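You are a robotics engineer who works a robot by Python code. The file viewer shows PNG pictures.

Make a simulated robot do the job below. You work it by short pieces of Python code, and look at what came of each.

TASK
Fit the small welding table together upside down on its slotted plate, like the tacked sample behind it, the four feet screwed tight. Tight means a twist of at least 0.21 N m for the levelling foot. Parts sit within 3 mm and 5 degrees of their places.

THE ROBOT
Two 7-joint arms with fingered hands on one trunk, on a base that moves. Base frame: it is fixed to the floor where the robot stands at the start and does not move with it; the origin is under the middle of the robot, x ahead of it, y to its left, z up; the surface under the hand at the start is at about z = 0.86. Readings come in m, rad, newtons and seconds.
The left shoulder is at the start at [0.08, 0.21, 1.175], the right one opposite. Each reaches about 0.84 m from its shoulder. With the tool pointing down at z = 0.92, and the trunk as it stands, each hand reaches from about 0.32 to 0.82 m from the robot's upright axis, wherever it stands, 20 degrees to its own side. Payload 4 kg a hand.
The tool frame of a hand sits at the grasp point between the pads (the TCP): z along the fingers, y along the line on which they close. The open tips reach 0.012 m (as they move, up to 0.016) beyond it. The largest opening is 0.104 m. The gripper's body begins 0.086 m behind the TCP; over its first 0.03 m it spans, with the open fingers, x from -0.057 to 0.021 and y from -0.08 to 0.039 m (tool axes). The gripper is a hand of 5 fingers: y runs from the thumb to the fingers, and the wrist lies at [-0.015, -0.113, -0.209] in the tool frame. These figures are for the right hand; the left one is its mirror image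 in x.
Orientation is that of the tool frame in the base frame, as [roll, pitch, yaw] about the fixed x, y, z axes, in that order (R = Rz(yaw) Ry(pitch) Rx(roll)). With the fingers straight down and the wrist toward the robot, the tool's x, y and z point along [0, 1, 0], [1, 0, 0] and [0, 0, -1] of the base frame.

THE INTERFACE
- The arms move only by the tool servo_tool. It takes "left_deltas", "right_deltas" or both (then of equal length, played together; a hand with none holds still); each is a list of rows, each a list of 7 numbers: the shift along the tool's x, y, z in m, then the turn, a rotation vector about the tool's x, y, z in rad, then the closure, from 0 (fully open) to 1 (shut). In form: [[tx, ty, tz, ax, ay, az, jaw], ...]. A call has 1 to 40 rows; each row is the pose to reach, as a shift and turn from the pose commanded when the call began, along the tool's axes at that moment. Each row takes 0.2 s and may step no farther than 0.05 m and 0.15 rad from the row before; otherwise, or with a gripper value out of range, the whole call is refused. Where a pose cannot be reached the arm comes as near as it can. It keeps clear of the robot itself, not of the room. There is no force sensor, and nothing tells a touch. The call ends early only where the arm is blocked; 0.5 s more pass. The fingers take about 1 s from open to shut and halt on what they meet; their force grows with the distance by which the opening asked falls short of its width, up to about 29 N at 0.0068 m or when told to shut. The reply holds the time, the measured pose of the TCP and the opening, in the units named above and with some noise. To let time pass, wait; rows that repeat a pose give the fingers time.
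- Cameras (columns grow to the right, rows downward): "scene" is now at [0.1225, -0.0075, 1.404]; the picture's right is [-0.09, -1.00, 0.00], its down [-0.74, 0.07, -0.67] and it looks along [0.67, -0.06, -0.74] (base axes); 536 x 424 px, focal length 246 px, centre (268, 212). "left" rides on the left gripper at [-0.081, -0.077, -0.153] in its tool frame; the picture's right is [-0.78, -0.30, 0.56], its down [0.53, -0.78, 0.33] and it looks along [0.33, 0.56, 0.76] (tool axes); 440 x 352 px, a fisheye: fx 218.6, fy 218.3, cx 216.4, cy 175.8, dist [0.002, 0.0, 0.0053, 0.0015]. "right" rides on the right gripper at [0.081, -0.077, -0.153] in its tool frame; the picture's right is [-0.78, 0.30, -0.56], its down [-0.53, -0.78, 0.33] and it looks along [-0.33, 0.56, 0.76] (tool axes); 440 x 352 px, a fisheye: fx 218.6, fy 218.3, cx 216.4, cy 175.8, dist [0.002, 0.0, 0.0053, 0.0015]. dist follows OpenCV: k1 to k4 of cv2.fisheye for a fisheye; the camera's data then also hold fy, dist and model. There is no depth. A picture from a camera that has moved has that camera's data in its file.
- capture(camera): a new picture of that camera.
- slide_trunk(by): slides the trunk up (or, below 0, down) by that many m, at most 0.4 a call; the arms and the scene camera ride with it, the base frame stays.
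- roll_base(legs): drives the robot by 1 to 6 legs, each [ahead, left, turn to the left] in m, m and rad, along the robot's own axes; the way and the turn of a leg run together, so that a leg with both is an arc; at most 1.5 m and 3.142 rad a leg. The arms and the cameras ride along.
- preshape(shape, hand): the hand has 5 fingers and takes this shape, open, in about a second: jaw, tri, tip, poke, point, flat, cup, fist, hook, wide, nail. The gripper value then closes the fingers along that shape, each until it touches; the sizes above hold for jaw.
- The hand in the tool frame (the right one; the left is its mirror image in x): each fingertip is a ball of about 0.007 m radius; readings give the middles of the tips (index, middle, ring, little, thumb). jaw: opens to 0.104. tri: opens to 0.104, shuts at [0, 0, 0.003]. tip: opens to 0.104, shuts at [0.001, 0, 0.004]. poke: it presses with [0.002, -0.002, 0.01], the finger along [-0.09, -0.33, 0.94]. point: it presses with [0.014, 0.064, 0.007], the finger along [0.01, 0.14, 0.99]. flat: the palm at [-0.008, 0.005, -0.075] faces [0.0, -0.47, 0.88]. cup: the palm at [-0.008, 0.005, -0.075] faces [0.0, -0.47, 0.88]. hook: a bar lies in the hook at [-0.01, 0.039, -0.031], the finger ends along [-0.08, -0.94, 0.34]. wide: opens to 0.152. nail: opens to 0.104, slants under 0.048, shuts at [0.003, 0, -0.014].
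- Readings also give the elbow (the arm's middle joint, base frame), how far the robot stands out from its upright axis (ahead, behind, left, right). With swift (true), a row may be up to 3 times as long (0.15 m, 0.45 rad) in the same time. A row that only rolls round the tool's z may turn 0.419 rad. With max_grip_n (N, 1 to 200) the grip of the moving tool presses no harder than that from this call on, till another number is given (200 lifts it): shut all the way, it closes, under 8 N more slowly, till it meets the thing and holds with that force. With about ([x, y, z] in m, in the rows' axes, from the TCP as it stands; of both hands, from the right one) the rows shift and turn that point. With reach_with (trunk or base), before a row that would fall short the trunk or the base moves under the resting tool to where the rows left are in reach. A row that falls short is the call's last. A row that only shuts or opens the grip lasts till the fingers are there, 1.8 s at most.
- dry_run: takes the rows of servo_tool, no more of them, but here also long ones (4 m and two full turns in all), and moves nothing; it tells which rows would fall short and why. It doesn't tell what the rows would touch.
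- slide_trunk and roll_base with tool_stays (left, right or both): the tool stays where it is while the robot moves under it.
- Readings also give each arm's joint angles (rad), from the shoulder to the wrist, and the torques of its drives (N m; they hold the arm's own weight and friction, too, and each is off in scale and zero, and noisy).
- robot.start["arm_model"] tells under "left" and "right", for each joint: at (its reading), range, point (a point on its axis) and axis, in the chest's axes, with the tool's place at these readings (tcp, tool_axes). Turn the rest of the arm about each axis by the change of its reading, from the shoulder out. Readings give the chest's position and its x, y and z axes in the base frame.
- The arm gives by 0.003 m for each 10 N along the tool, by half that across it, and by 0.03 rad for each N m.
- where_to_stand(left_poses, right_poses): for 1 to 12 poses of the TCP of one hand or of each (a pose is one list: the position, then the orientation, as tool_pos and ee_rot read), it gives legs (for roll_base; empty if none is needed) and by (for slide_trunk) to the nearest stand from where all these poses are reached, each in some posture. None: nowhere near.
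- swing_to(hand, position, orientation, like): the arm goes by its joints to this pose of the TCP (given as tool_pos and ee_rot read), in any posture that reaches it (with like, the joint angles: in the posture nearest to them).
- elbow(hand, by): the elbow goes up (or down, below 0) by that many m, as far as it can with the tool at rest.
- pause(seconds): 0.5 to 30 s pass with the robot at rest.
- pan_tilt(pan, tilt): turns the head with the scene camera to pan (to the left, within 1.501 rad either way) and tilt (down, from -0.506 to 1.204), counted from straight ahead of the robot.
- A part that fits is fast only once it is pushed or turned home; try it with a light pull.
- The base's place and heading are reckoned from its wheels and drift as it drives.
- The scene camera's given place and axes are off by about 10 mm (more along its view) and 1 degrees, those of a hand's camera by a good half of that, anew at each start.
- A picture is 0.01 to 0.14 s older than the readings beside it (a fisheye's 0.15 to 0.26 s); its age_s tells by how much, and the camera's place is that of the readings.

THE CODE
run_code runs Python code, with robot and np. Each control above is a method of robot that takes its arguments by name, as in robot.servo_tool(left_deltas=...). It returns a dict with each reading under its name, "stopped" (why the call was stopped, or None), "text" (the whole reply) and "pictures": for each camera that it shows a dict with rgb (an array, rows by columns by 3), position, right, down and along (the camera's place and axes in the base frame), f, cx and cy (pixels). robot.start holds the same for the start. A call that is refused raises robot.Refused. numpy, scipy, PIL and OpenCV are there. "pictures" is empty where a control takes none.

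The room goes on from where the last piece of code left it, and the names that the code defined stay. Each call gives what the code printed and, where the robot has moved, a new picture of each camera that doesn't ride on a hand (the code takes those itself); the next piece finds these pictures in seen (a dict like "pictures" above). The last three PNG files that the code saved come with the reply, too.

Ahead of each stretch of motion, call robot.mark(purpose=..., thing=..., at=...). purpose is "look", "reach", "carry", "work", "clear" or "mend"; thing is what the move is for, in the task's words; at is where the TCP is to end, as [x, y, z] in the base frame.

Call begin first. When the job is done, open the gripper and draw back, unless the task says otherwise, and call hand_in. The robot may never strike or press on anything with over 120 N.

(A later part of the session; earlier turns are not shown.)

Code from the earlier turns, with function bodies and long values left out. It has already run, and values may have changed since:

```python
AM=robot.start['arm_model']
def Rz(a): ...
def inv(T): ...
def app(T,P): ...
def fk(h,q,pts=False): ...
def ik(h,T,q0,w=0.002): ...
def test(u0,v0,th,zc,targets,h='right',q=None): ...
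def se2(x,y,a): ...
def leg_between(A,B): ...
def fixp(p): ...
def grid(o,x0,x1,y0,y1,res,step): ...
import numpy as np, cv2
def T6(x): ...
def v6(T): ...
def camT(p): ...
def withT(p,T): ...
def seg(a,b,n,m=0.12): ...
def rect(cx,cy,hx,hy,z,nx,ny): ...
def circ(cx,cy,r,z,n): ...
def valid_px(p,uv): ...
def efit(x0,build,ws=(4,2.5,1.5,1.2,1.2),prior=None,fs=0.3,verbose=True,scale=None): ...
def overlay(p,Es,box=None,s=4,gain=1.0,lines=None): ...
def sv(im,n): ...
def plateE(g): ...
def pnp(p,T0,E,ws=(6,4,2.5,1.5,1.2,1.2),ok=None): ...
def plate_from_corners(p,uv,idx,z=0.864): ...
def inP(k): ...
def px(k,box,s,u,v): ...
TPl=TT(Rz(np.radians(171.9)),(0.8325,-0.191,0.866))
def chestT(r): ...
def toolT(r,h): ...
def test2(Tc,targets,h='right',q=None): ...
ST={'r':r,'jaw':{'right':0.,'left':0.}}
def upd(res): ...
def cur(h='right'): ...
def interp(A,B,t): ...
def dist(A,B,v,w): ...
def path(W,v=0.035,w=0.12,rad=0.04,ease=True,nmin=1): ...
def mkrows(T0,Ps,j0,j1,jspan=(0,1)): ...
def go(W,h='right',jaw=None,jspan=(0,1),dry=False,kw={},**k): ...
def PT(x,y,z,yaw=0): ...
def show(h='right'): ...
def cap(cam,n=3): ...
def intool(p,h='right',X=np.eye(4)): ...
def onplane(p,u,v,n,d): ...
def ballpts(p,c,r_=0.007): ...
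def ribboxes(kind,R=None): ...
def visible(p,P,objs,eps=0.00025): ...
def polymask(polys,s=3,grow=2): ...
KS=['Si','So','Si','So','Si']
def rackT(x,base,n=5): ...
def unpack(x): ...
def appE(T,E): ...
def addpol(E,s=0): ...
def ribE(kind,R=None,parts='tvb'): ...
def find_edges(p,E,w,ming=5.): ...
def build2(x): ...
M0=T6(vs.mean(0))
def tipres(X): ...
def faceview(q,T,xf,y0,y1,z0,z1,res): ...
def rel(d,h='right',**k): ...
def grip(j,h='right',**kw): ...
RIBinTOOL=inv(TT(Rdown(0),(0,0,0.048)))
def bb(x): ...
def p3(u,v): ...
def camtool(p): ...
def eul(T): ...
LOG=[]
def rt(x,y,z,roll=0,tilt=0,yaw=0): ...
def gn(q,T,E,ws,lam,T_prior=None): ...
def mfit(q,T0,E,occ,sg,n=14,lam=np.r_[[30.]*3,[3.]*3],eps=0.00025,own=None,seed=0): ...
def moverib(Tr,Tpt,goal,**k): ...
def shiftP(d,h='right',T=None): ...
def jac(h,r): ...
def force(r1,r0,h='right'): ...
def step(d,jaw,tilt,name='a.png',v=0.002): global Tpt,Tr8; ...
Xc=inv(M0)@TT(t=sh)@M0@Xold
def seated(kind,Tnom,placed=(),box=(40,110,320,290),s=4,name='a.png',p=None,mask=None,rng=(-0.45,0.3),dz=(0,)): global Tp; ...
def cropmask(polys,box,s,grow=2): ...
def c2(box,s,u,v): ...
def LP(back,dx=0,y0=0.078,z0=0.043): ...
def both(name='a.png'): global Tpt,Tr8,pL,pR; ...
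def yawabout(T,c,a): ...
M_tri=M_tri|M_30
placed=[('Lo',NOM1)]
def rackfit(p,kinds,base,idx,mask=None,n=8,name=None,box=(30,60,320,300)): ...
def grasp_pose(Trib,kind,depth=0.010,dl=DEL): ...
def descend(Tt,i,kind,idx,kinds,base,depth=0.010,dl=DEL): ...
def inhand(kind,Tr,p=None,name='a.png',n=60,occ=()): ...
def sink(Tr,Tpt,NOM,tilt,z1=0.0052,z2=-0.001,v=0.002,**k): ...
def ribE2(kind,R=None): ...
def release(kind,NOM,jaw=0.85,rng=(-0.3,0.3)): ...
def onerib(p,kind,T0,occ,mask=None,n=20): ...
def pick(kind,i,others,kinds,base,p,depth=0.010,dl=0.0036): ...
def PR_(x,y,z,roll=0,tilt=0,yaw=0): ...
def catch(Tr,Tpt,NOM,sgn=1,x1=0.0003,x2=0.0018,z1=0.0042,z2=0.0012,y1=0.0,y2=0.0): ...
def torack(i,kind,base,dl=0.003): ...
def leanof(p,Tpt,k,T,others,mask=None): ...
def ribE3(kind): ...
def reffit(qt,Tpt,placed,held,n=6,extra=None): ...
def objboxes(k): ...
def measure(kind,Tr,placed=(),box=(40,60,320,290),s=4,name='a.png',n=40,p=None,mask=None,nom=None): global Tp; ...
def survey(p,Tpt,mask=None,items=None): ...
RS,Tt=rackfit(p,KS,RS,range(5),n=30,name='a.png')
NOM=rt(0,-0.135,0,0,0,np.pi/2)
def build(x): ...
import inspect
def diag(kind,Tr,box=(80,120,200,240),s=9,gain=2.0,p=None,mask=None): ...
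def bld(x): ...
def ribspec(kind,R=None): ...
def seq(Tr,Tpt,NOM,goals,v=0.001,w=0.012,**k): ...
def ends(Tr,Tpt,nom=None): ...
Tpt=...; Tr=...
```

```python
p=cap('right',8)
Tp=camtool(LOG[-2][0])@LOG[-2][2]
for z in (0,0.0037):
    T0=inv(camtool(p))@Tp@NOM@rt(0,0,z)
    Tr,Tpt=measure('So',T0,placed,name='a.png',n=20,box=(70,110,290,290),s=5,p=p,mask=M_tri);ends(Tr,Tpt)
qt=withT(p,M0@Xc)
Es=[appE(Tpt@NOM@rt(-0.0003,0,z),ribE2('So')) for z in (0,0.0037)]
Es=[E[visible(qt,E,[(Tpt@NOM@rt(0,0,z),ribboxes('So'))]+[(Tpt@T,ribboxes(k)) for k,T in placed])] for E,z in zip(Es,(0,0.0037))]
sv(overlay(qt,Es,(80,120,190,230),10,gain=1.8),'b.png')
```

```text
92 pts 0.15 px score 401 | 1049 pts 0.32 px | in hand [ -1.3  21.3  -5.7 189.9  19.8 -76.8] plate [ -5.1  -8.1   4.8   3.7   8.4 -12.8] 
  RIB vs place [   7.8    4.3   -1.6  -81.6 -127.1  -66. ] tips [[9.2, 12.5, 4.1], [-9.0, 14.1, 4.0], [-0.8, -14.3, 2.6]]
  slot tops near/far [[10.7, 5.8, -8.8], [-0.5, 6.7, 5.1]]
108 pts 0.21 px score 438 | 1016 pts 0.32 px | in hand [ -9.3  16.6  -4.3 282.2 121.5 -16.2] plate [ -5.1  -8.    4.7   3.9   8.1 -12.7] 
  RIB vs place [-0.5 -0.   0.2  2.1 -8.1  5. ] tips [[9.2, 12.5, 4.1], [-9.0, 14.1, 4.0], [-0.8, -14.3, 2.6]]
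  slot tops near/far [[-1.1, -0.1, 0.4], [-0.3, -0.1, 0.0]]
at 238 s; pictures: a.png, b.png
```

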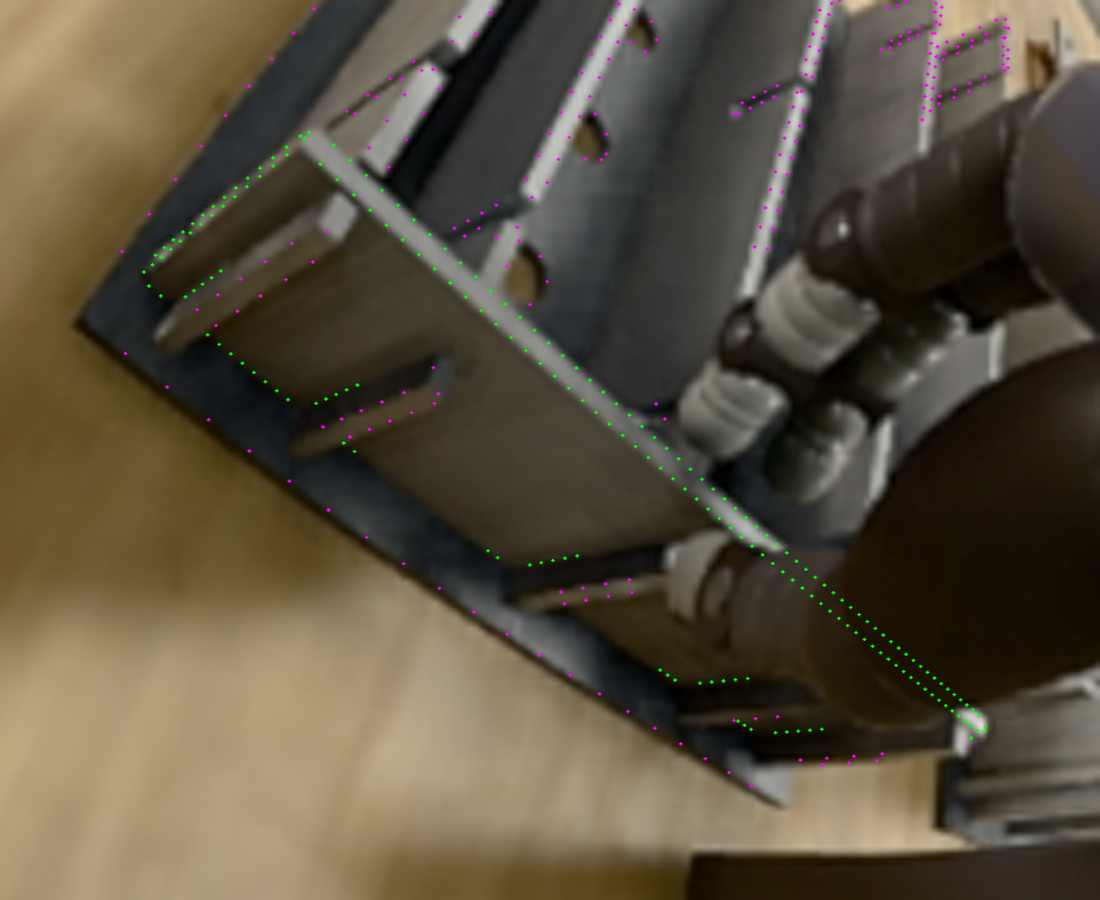

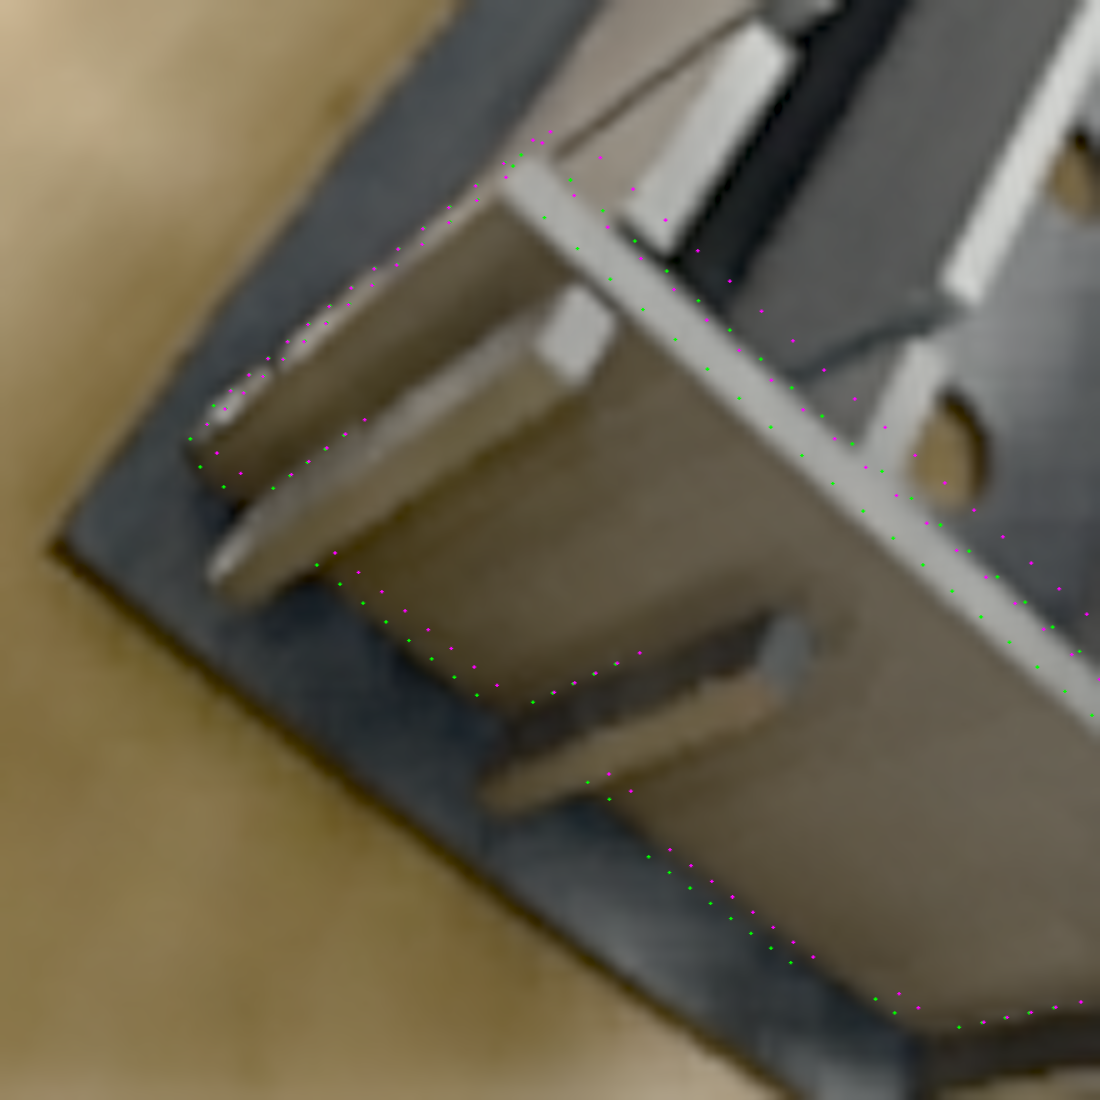

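```python
placed.append(('So',NOM@rt(-0.0004,0,0)))
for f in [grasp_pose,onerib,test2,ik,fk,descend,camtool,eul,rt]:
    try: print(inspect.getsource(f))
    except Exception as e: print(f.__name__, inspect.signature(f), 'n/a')
print(eul(inv(TPl)@RS));show()
G=torack(0,'Si',RS,dl=-0.0015);print(eul(inv(TPl)@G))
W=[shiftP([0,0,0.03]),PT(-0.005,-0.19,0.135,1.15),PT(0.04,-0.33,0.135,0.25),shiftP([0,0,0.045],T=G)]
print(go(W,dry=True,v=0.04,w=0.14)[:900])
```

```text
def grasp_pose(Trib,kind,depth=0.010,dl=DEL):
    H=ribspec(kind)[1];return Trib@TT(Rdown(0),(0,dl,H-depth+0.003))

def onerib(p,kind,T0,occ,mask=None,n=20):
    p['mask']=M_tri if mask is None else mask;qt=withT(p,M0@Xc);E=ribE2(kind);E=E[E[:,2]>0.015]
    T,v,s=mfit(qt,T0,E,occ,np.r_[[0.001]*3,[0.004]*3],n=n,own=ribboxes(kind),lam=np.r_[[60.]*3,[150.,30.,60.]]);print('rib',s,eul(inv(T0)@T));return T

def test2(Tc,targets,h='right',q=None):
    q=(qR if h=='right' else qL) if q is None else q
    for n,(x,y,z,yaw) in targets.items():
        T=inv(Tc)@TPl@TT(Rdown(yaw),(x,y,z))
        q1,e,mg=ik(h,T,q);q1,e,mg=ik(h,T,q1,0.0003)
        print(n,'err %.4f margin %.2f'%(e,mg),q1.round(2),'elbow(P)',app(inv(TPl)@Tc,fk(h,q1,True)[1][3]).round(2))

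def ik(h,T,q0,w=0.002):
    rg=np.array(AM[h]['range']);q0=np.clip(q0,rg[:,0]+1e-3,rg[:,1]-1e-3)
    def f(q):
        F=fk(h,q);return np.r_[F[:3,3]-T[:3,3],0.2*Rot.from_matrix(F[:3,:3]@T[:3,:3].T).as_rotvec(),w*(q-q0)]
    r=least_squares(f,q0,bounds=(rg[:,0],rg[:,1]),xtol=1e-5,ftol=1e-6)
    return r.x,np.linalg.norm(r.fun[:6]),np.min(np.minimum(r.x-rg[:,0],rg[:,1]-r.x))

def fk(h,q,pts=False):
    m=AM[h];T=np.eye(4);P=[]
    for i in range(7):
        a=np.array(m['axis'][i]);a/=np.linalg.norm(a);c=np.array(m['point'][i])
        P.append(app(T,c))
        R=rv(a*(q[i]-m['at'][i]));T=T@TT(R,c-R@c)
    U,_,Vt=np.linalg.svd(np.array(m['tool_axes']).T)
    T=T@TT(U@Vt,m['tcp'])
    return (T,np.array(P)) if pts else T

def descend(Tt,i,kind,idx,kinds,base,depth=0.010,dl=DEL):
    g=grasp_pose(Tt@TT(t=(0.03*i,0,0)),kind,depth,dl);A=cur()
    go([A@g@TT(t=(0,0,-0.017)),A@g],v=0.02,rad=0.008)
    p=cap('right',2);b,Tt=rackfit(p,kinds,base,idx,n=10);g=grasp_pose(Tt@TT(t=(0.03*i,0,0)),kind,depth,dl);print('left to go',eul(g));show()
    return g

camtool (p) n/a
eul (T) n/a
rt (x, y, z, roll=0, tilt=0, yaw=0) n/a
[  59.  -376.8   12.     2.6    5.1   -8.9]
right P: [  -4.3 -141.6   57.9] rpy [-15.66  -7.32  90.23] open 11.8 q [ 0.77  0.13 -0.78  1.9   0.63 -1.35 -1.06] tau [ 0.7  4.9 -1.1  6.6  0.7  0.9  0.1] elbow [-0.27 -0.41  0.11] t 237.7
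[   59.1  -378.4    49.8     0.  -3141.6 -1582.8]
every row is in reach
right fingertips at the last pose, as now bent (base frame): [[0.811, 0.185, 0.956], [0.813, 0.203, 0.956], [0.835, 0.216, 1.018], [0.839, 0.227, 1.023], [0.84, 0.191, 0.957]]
at 238 s; pictures: scene
```

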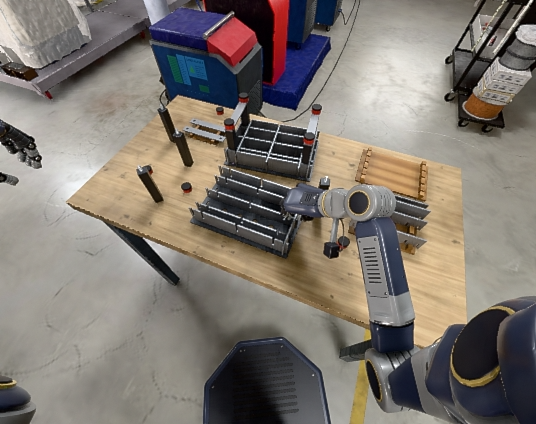

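```python
q_=np.array(ST['r']['right_joint angles'])
test2(chestT(ST['r']),{'y105':(0,0.105,0.055,np.pi/2),'y135':(0,0.135,0.06,np.pi/2),'y135 hi':(0,0.135,0.14,np.pi/2),'y0':(0,0,0.055,np.pi/2),'over':(0,-0.17,0.21,1.35),'rackhi':(0.06,-0.34,0.19,0.3)},q=q_)
print(np.round(AM['right']['range'],2).tolist())
```

```text
y105 err 0.0000 margin 0.89 [-0.13  0.89 -0.63  0.92  0.78 -1.12 -0.5 ] elbow(P) [-0.11 -0.28  0.21]
y135 err 0.0000 margin 0.74 [-0.22  0.98 -0.61  0.77  0.8  -1.07 -0.52] elbow(P) [-0.11 -0.25  0.23]
y135 hi err 0.0000 margin 0.76 [-0.2   1.08 -0.59  0.88  0.79 -1.24 -0.42] elbow(P) [-0.09 -0.24  0.25]
y0 err 0.0000 margin 0.71 [ 0.18  0.66 -0.7   1.34  0.76 -1.3  -0.55] elbow(P) [-0.13 -0.36  0.16]
over err 0.0000 margin 0.13 [ 0.56  0.72 -0.56  1.94  0.9  -1.88 -0.3 ] elbow(P) [-0.11 -0.42  0.17]
rackhi err 0.0000 margin 0.08 [ 0.8   0.49 -0.4   2.14  0.32 -1.93  0.03] elbow(P) [-0.18 -0.44  0.14]
[[-1.87, 1.87], [-1.15, 2.16], [-2.57, 2.57], [0.03, 2.57], [-2.86, 2.86], [-2.01, 2.01], [-3.0, 3.0]]
at 238 s; pictures: none, as the robot has not moved
```

```python
G=torack(0,'Si',RS,dl=-0.0015)
robot.mark(purpose='reach',thing='low cross rib',at=list(map(float,G[:3,3])))
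W=[shiftP([0,0,0.035]),PT(-0.005,-0.19,0.135,1.15),PT(0.04,-0.33,0.135,0.25),shiftP([0,0,0.04],T=G)]
go(W,jaw=0.78,jspan=(0.2,0.7),v=0.04,w=0.14,rad=[0.015,0.05,0.04],kw=dict(max_grip_n=15));show()
p=cap('right',3)
RS,Tt=rackfit(p,KS,RS,[0,2,3,4],n=16,name='a.png')
```

```text
right P: [  60.3 -378.8   90.1] rpy [ 0.57  0.15 -0.28] open 20.9 q [ 0.91  0.11 -0.45  2.09  0.02 -1.55  0.06] tau [ 0.8  5.4 -1.3  5.6 -0.   1.1 -0. ] elbow [-0.29 -0.41  0.11] t 241.2
rack 299 pts 0.20 px score 1598 [  59.7 -380.8   13.1    3.2    4.6   -7. ]
at 241 s; pictures: scene, a.png
```

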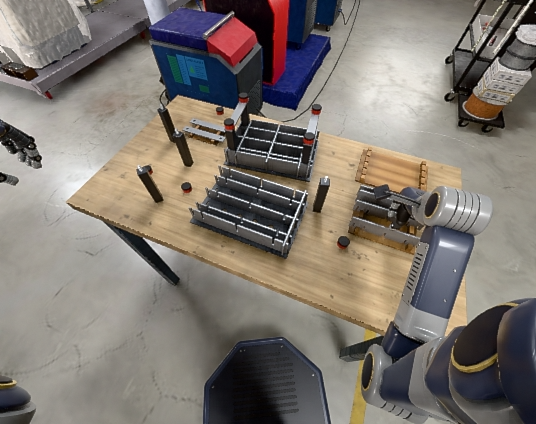

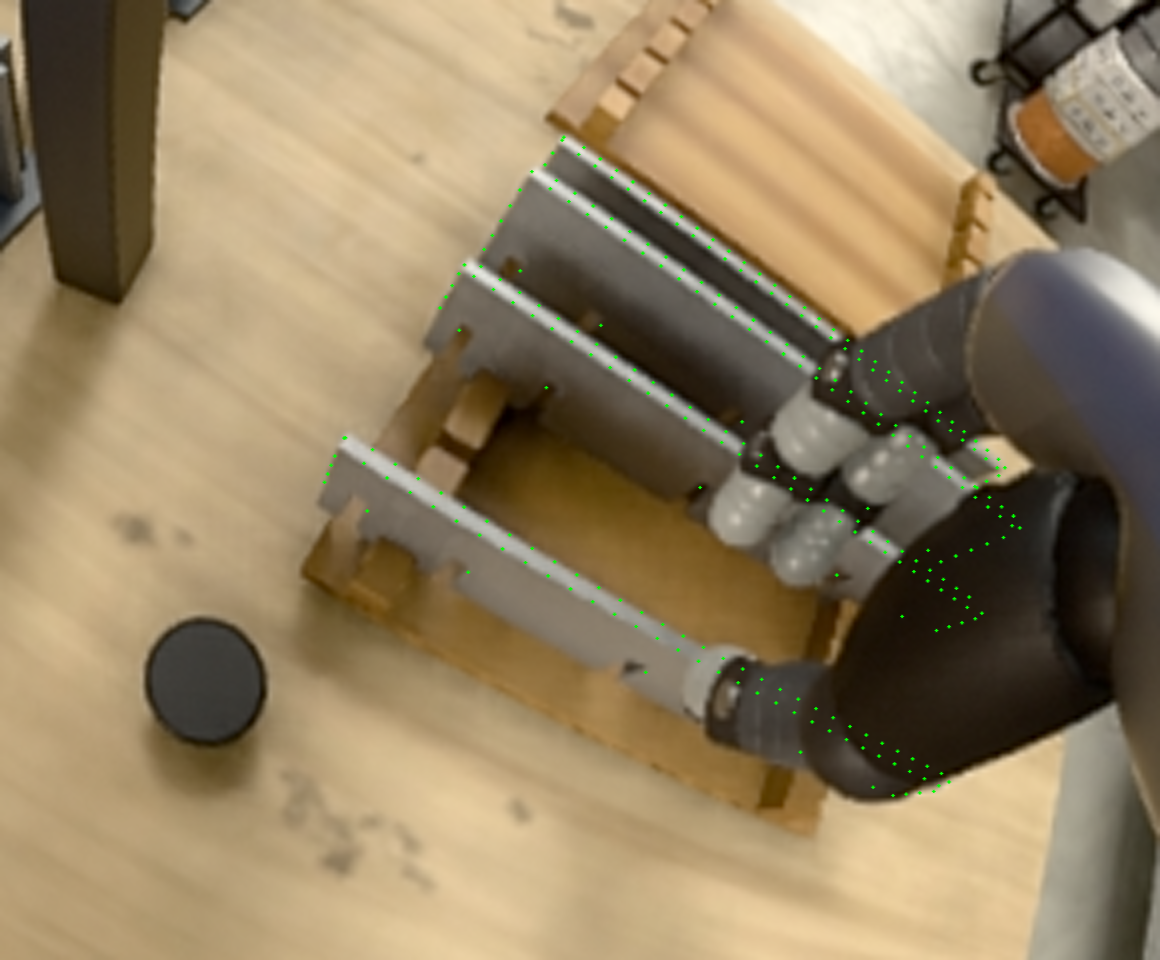

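```python
Tr=pick('Si',0,[2,3,4],KS,RS,p,depth=0.0075,dl=-0.0007)
```

```text
rib 83 pts 0.16 px score 429 [ 1.1  0.1 -2.1 -0.1 -5.5 -1.3]
rib 71 pts 0.12 px score 379 [-2.7  2.  -1.1 -0.  -1.6 -0.3]
left to go [ 0.6 -0.9 -0.3 -6.4 -2.7 -1.7]
right P: [  61.2 -381.7   50.9] rpy [ 0.4   0.32 -0.73] open 20.9 q [ 0.92  0.   -0.44  2.03 -0.   -1.39  0.02] tau [ 0.5  4.3 -1.6  6.8 -0.2  1.   0. ] elbow [-0.31 -0.4   0.11] t 242.2
at 242 s; pictures: scene
```

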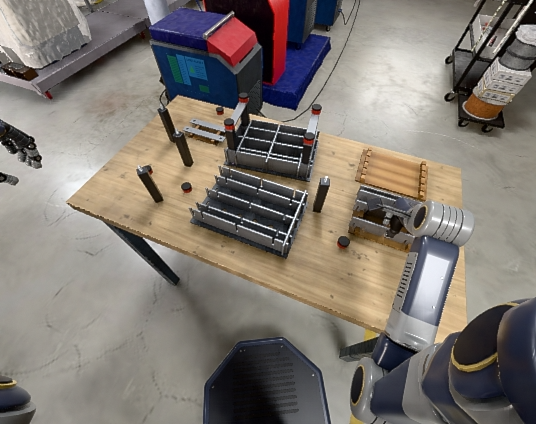

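```python
grip(1.0,max_grip_n=20)
robot.mark(purpose='carry',thing='low cross rib',at=list(map(float,app(Tp,np.array([0,0.105,0.055])))))
go([shiftP([0,0,0.012]),shiftP([0,0,0.06])],v=0.02,rad=0.005);show()
Tr=inhand('Si',Tr,n=60)
print(eul(inv(Tp)@cur()@Tr))
```

```text
off target (tool axes) [ 0.0014 -0.0027 -0.0008  0.     -0.      0.    ]
right P: [  59.  -380.7  111.3] rpy [ 0.4   0.21 -0.85] open 0.0 q [ 0.96  0.17 -0.51  2.13  0.04 -1.64  0.1 ] tau [ 0.9  6.4 -1.2  6.1 -0.   1.3  0. ] elbow [-0.27 -0.43  0.11] t 245.3
189 pts 0.21 px score 817 in hand [-3.4  2.6  8.2 15.8 52.4 31.1] tips [[10.9, 3.8, 3.6], [-11.4, 6.4, 4.6], [0.5, -8.0, 3.8]] open 0.0
[  64.7 -368.7   68.8   18.7   47.9   29.1]
at 245 s; pictures: scene, a.png
```

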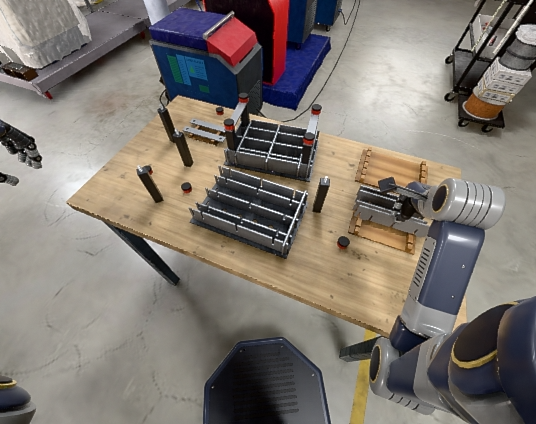

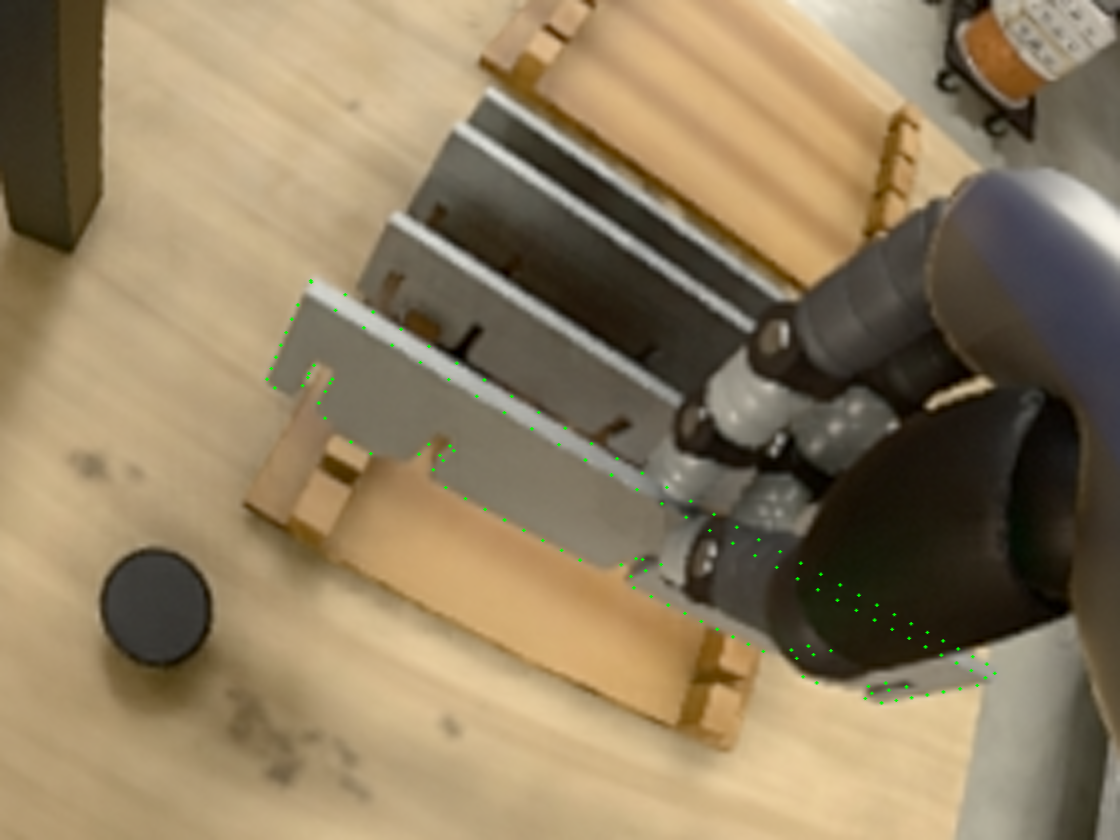

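```python
NOM=rt(0,0.105,0,0,0,np.pi/2)
def carry(y,zend=0.066,dry=False):
    W=[PR_(0.06,-0.345,0.15,0,0,0.3),PR_(-0.005,-0.17,0.172,0,0,1.35),PR_(0,y-0.01 if y>-0.05 else y,0.125,0,0,np.pi/2),PR_(0,y,zend,0,0,np.pi/2)]
    return go(W,v=0.04,w=0.13,rad=[0.03,0.05,0.04],dry=dry)
print(carry(0.105,dry=True)[:200])
```

```text
every row is in reach
right fingertips at the last pose, as now bent (base frame): [[0.829, -0.294, 0.971], [0.807, -0.292, 0.972], [0.796, -0.275, 1.04], [0.785, -0.272, 1.046], [0.82, -0.28, 0.972]]
at 245 s; pictures: scene
```

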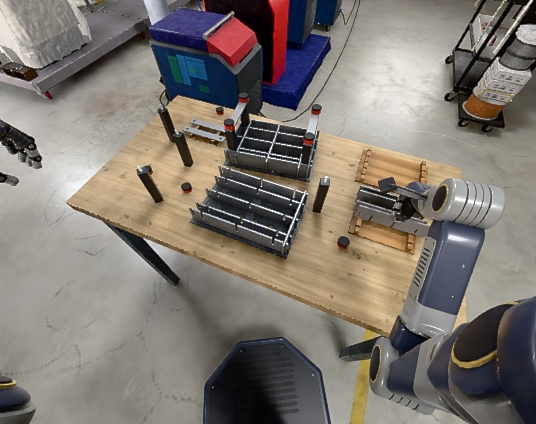

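```python
carry(0.105);show()
Tr,Tpt=measure('Si',Tr,placed,name='a.png',n=60,box=(40,60,320,330),s=4);ends(Tr,Tpt)
```

```text
off target (tool axes) [-0.0014  0.0009  0.002  -0.001   0.0018  0.0031]
right P: [  0.6  98.8 109.1] rpy [-0.23 -3.3  87.28] open 0.0 q [-0.04  0.9  -0.69  1.14  0.78 -1.2  -0.36] tau [ 0.5 15.1  1.8  6.9  0.5  1.2  0.1] elbow [-0.09 -0.3   0.21] t 250.4
87 pts 0.28 px score 277 | 785 pts 0.27 px | in hand [ -11.8   -2.9   25.  -295.6   53.4    5.4] plate [ -7.7  -7.3   5.4  -1.5  -0.6 -14.3] 
  RIB vs place [  -9.    -7.4   80.8 -300.2   -8.2  -43. ] tips [[5.2, 4.2, 3.2], [-7.1, 6.0, 3.9], [-4.4, -8.2, 2.3]]
  slot tops near/far [[-5.4, -4.8, 54.7], [-12.4, 2.9, 104.9]]
at 250 s; pictures: scene, a.png
```

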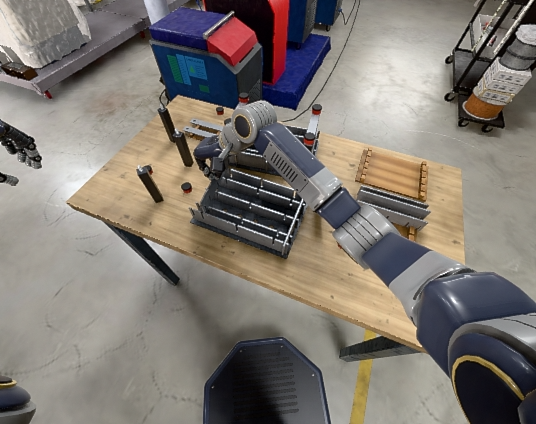

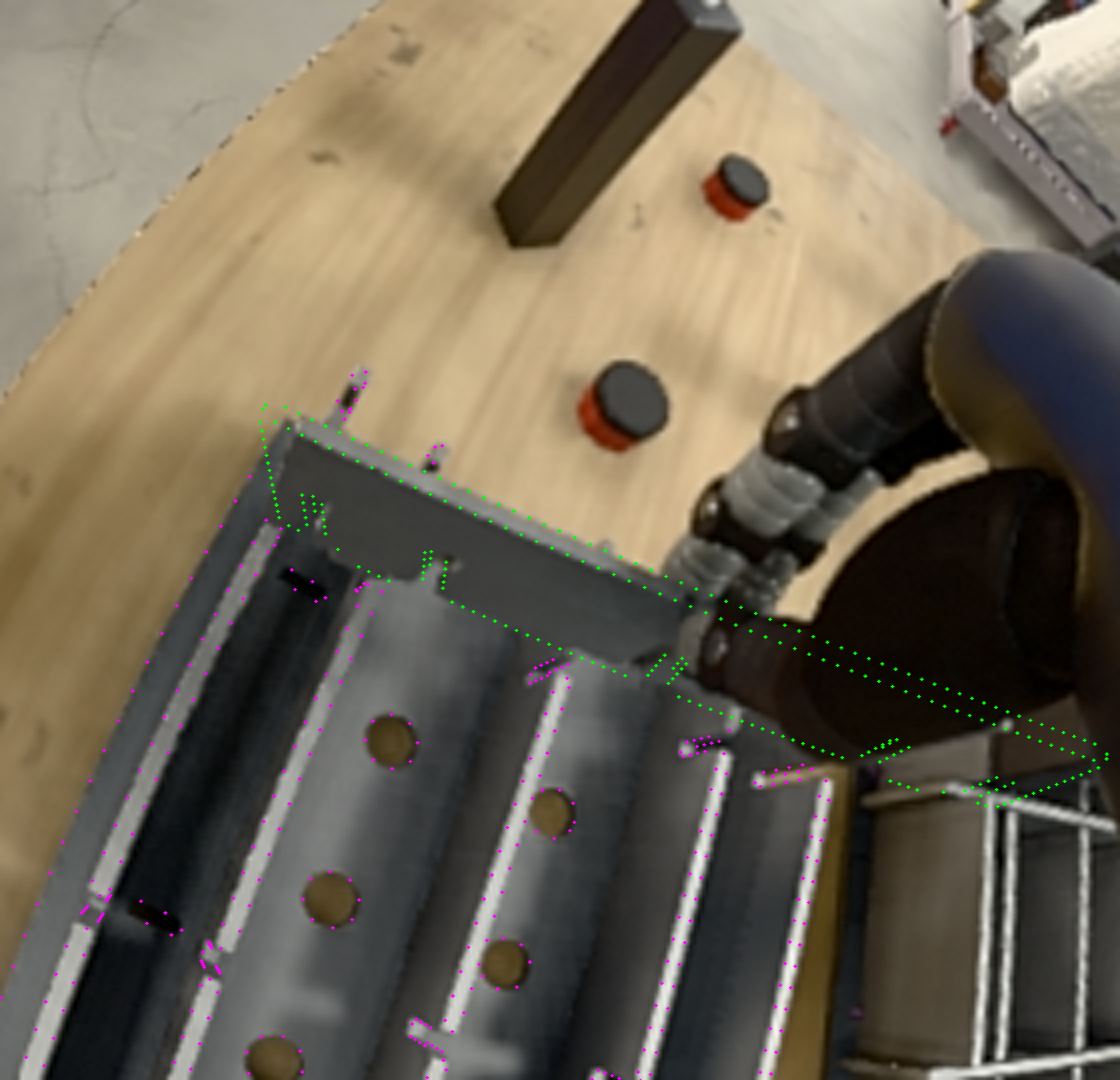

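```python
p=LOG[-1][0];qt=withT(p,M0@Xc)
sv(overlay(qt,[],(90,140,310,280),6,gain=2.0),'b.png')
E=ribE2('Si');B=ribboxes('Si');res_=[]
for ro in (-0.3,-0.2,-0.1,0,0.1):
  for yw in (-0.05,0.05,0.15,0.25):
    T0=RIBinTOOL@rt(0,0.002,0.048)@rt(0,0,0,ro,0.05,yw)@rt(0,0,-0.040)
    T,v,s=mfit(qt,T0,E,[],np.r_[[0.0015]*3,0.02,0.04,0.015],n=10,own=B);res_.append((float(s.split()[-1]),s,T))
res_.sort(key=lambda a:-a[0])
for a in res_[:4]:print(a[1],eul(inv(RIBinTOOL)@a[2]))
Tr,Tpt=measure('Si',res_[0][2],placed,name='a.png',n=30,box=(90,140,310,280),s=6,p=p);ends(Tr,Tpt)
```

```text
129 pts 0.31 px score 466 [ -3.9  -2.2   6.2   9.1  86.6 147.7]
129 pts 0.31 px score 466 [ -3.9  -2.1   6.3  11.   85.9 148.4]
130 pts 0.31 px score 465 [ -3.9  -2.2   6.3   9.9  85.8 148. ]
129 pts 0.31 px score 465 [ -3.9  -2.2   6.2   9.6  86.4 148. ]
131 pts 0.32 px score 466 | 783 pts 0.27 px | in hand [ -3.9  -2.2   6.3  10.2  86.  148.2] plate [ -7.7  -7.3   5.4  -1.5  -0.7 -14.3] 
  RIB vs place [  0.   -7.   62.5  -3.2  28.5 118. ] tips [[5.2, 4.2, 3.2], [-7.1, 6.0, 3.9], [-4.4, -8.2, 2.3]]
  slot tops near/far [[-9.4, -7.5, 62.2], [10.6, -6.3, 62.8]]
at 250 s; pictures: b.png, a.png
```

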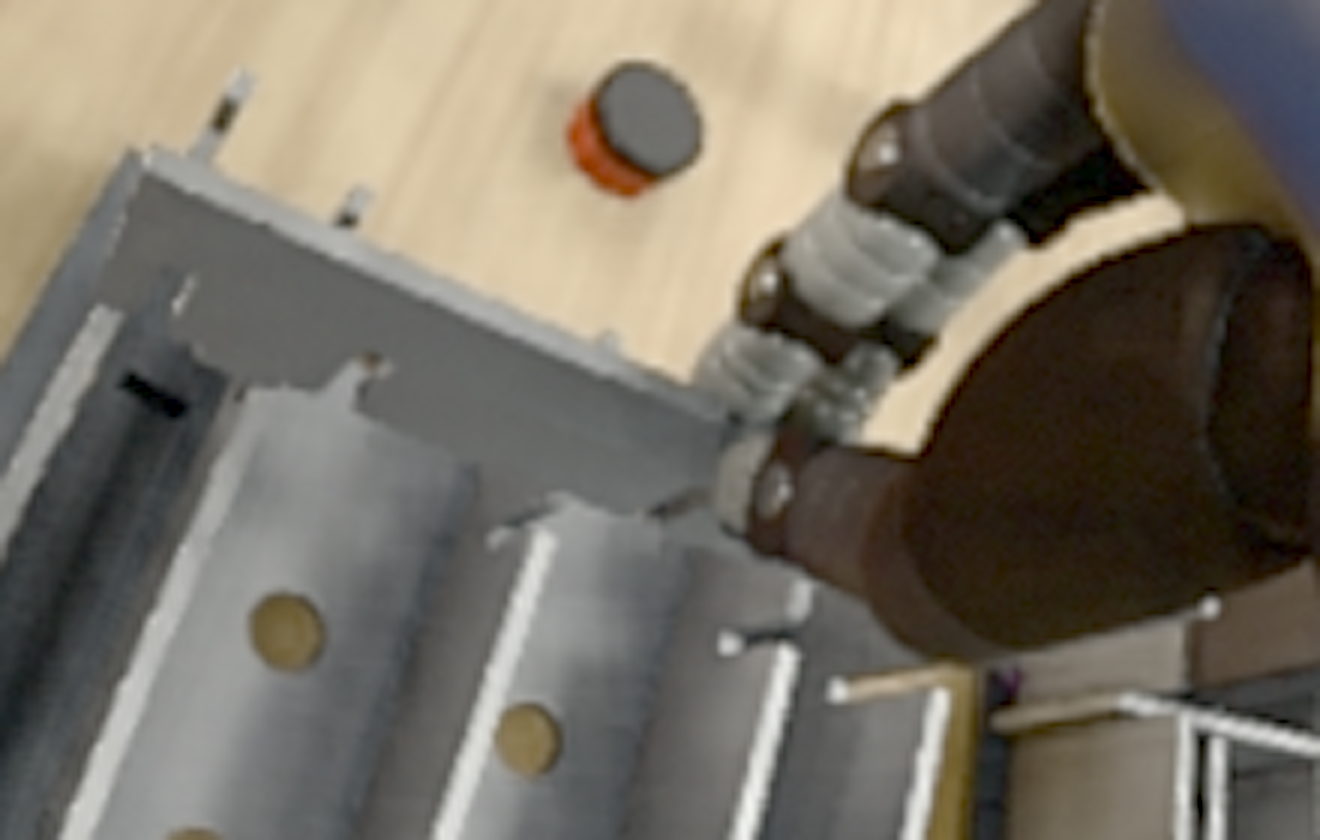

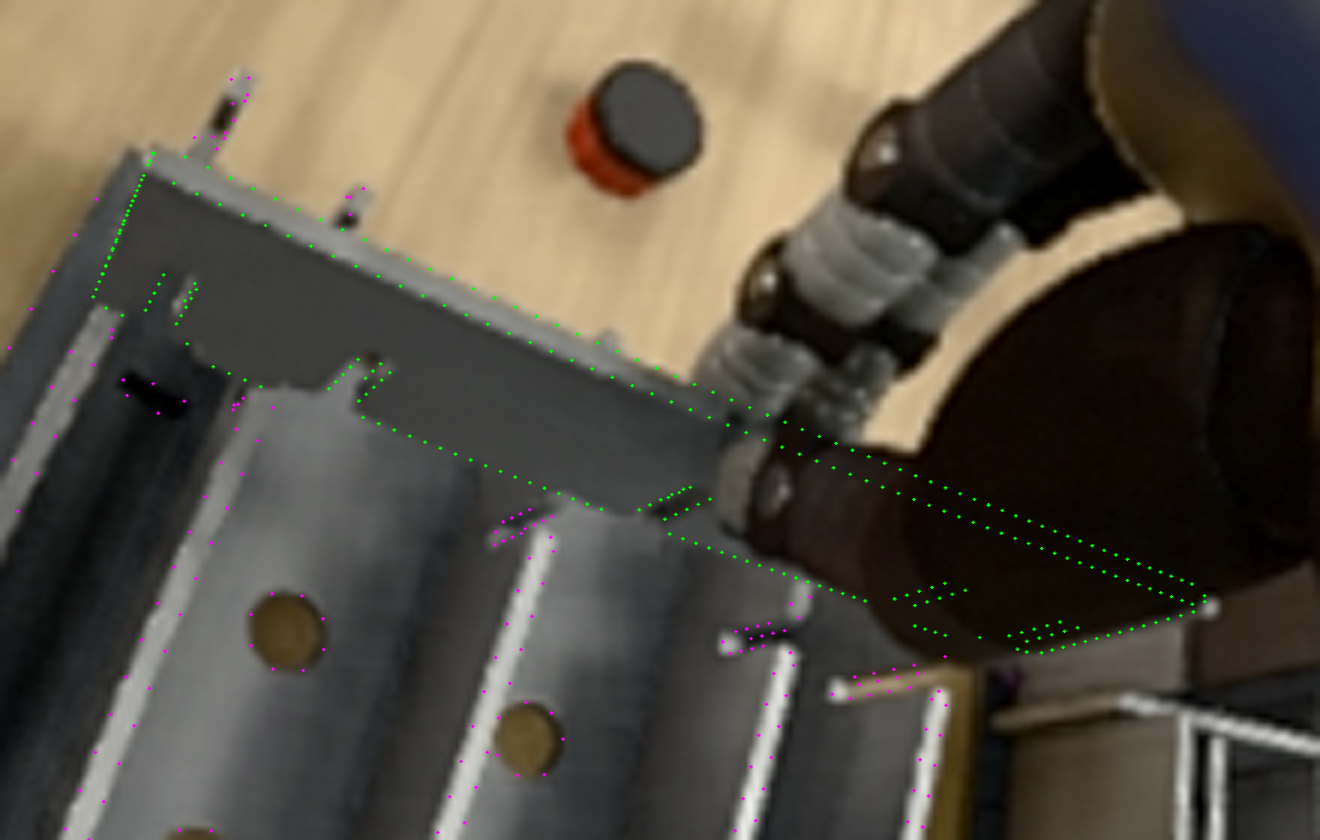

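```python
seq(Tr,Tpt,NOM,[(0.0,0.0,0.0635,0.0,0.005,0.0)],v=0.004,w=0.05)
Tr,Tpt=measure('Si',Tr,placed,name='a.png',n=60,box=(90,120,310,280),s=6);ends(Tr,Tpt)
```

```text
asked [  6.7  -0.9  -1.1 -22.6  -0.3 118.2] got [  6.6  -1.6  -1.9 -20.9  -4.8 117.8] F [ 0.8  1.1 -1.4]
146 pts 0.29 px score 504 | 746 pts 0.28 px | in hand [ -4.8  -1.1   6.6   3.5  95.6 117.1] plate [ -7.1  -6.    4.1  -0.6   1.  -12.8] 
  RIB vs place [ -1.5   0.3  64.  -10.7  16.8 -31.6] tips [[8.0, 4.1, 3.7], [-9.8, 7.0, 4.0], [-2.1, -8.8, 2.5]]
  slot tops near/far [[1.5, 0.5, 63.1], [-3.8, 0.6, 64.9]]
at 252 s; pictures: scene, a.png
```

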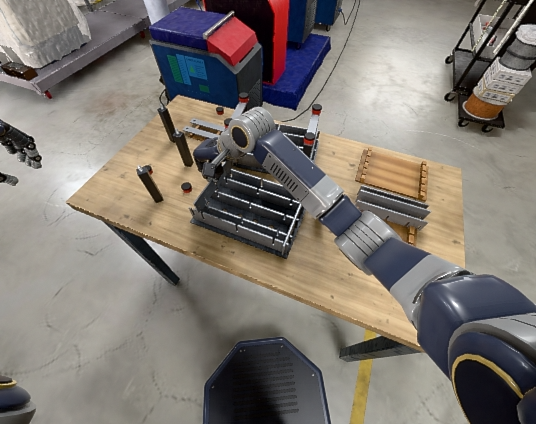

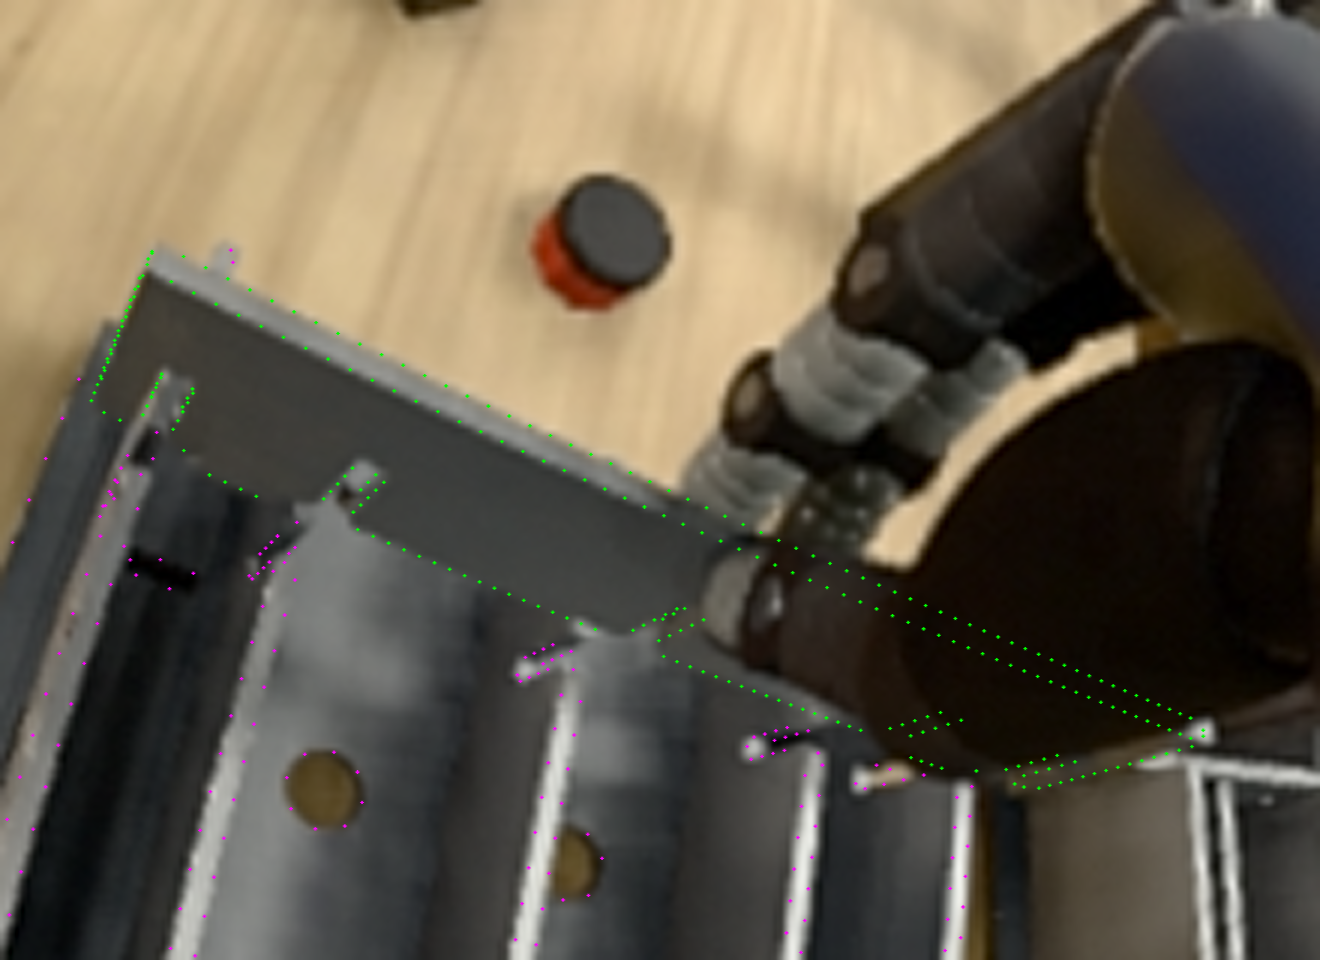

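```python
seq(Tr,Tpt,NOM,[(-0.0003,0.0,0.059,0.0,0.005,0.0),(-0.0003,0.0,0.0385,0.0,0.005,0.0)],v=0.004,w=0.02)
Tr,Tpt=measure('Si',Tr,placed,name='a.png',n=60,box=(90,120,310,280),s=6);ends(Tr,Tpt)
```

```text
asked [ -0.5  -1.3  25.5 -10.7  14.5 -30.4] got [ -0.8  -2.4  26.5 -12.1  16.8 -34.6] F [-0.4 -0.2  0.8]
141 pts 0.24 px score 516 | 684 pts 0.33 px | in hand [ -5.6  -2.    7.2 -30.8 112.2  38.3] plate [ -9.1  -7.4   5.6  -1.1   1.6 -14.5] 
  RIB vs place [ -1.2  -0.8  39.7 -23.4  20.2 -80.5] tips [[4.6, 4.7, 3.7], [-9.5, 4.8, 4.7], [-2.2, -7.7, 1.8]]
  slot tops near/far [[6.1, -0.6, 37.7], [-7.5, 0.0, 41.7]]
at 254 s; pictures: scene, a.png
```

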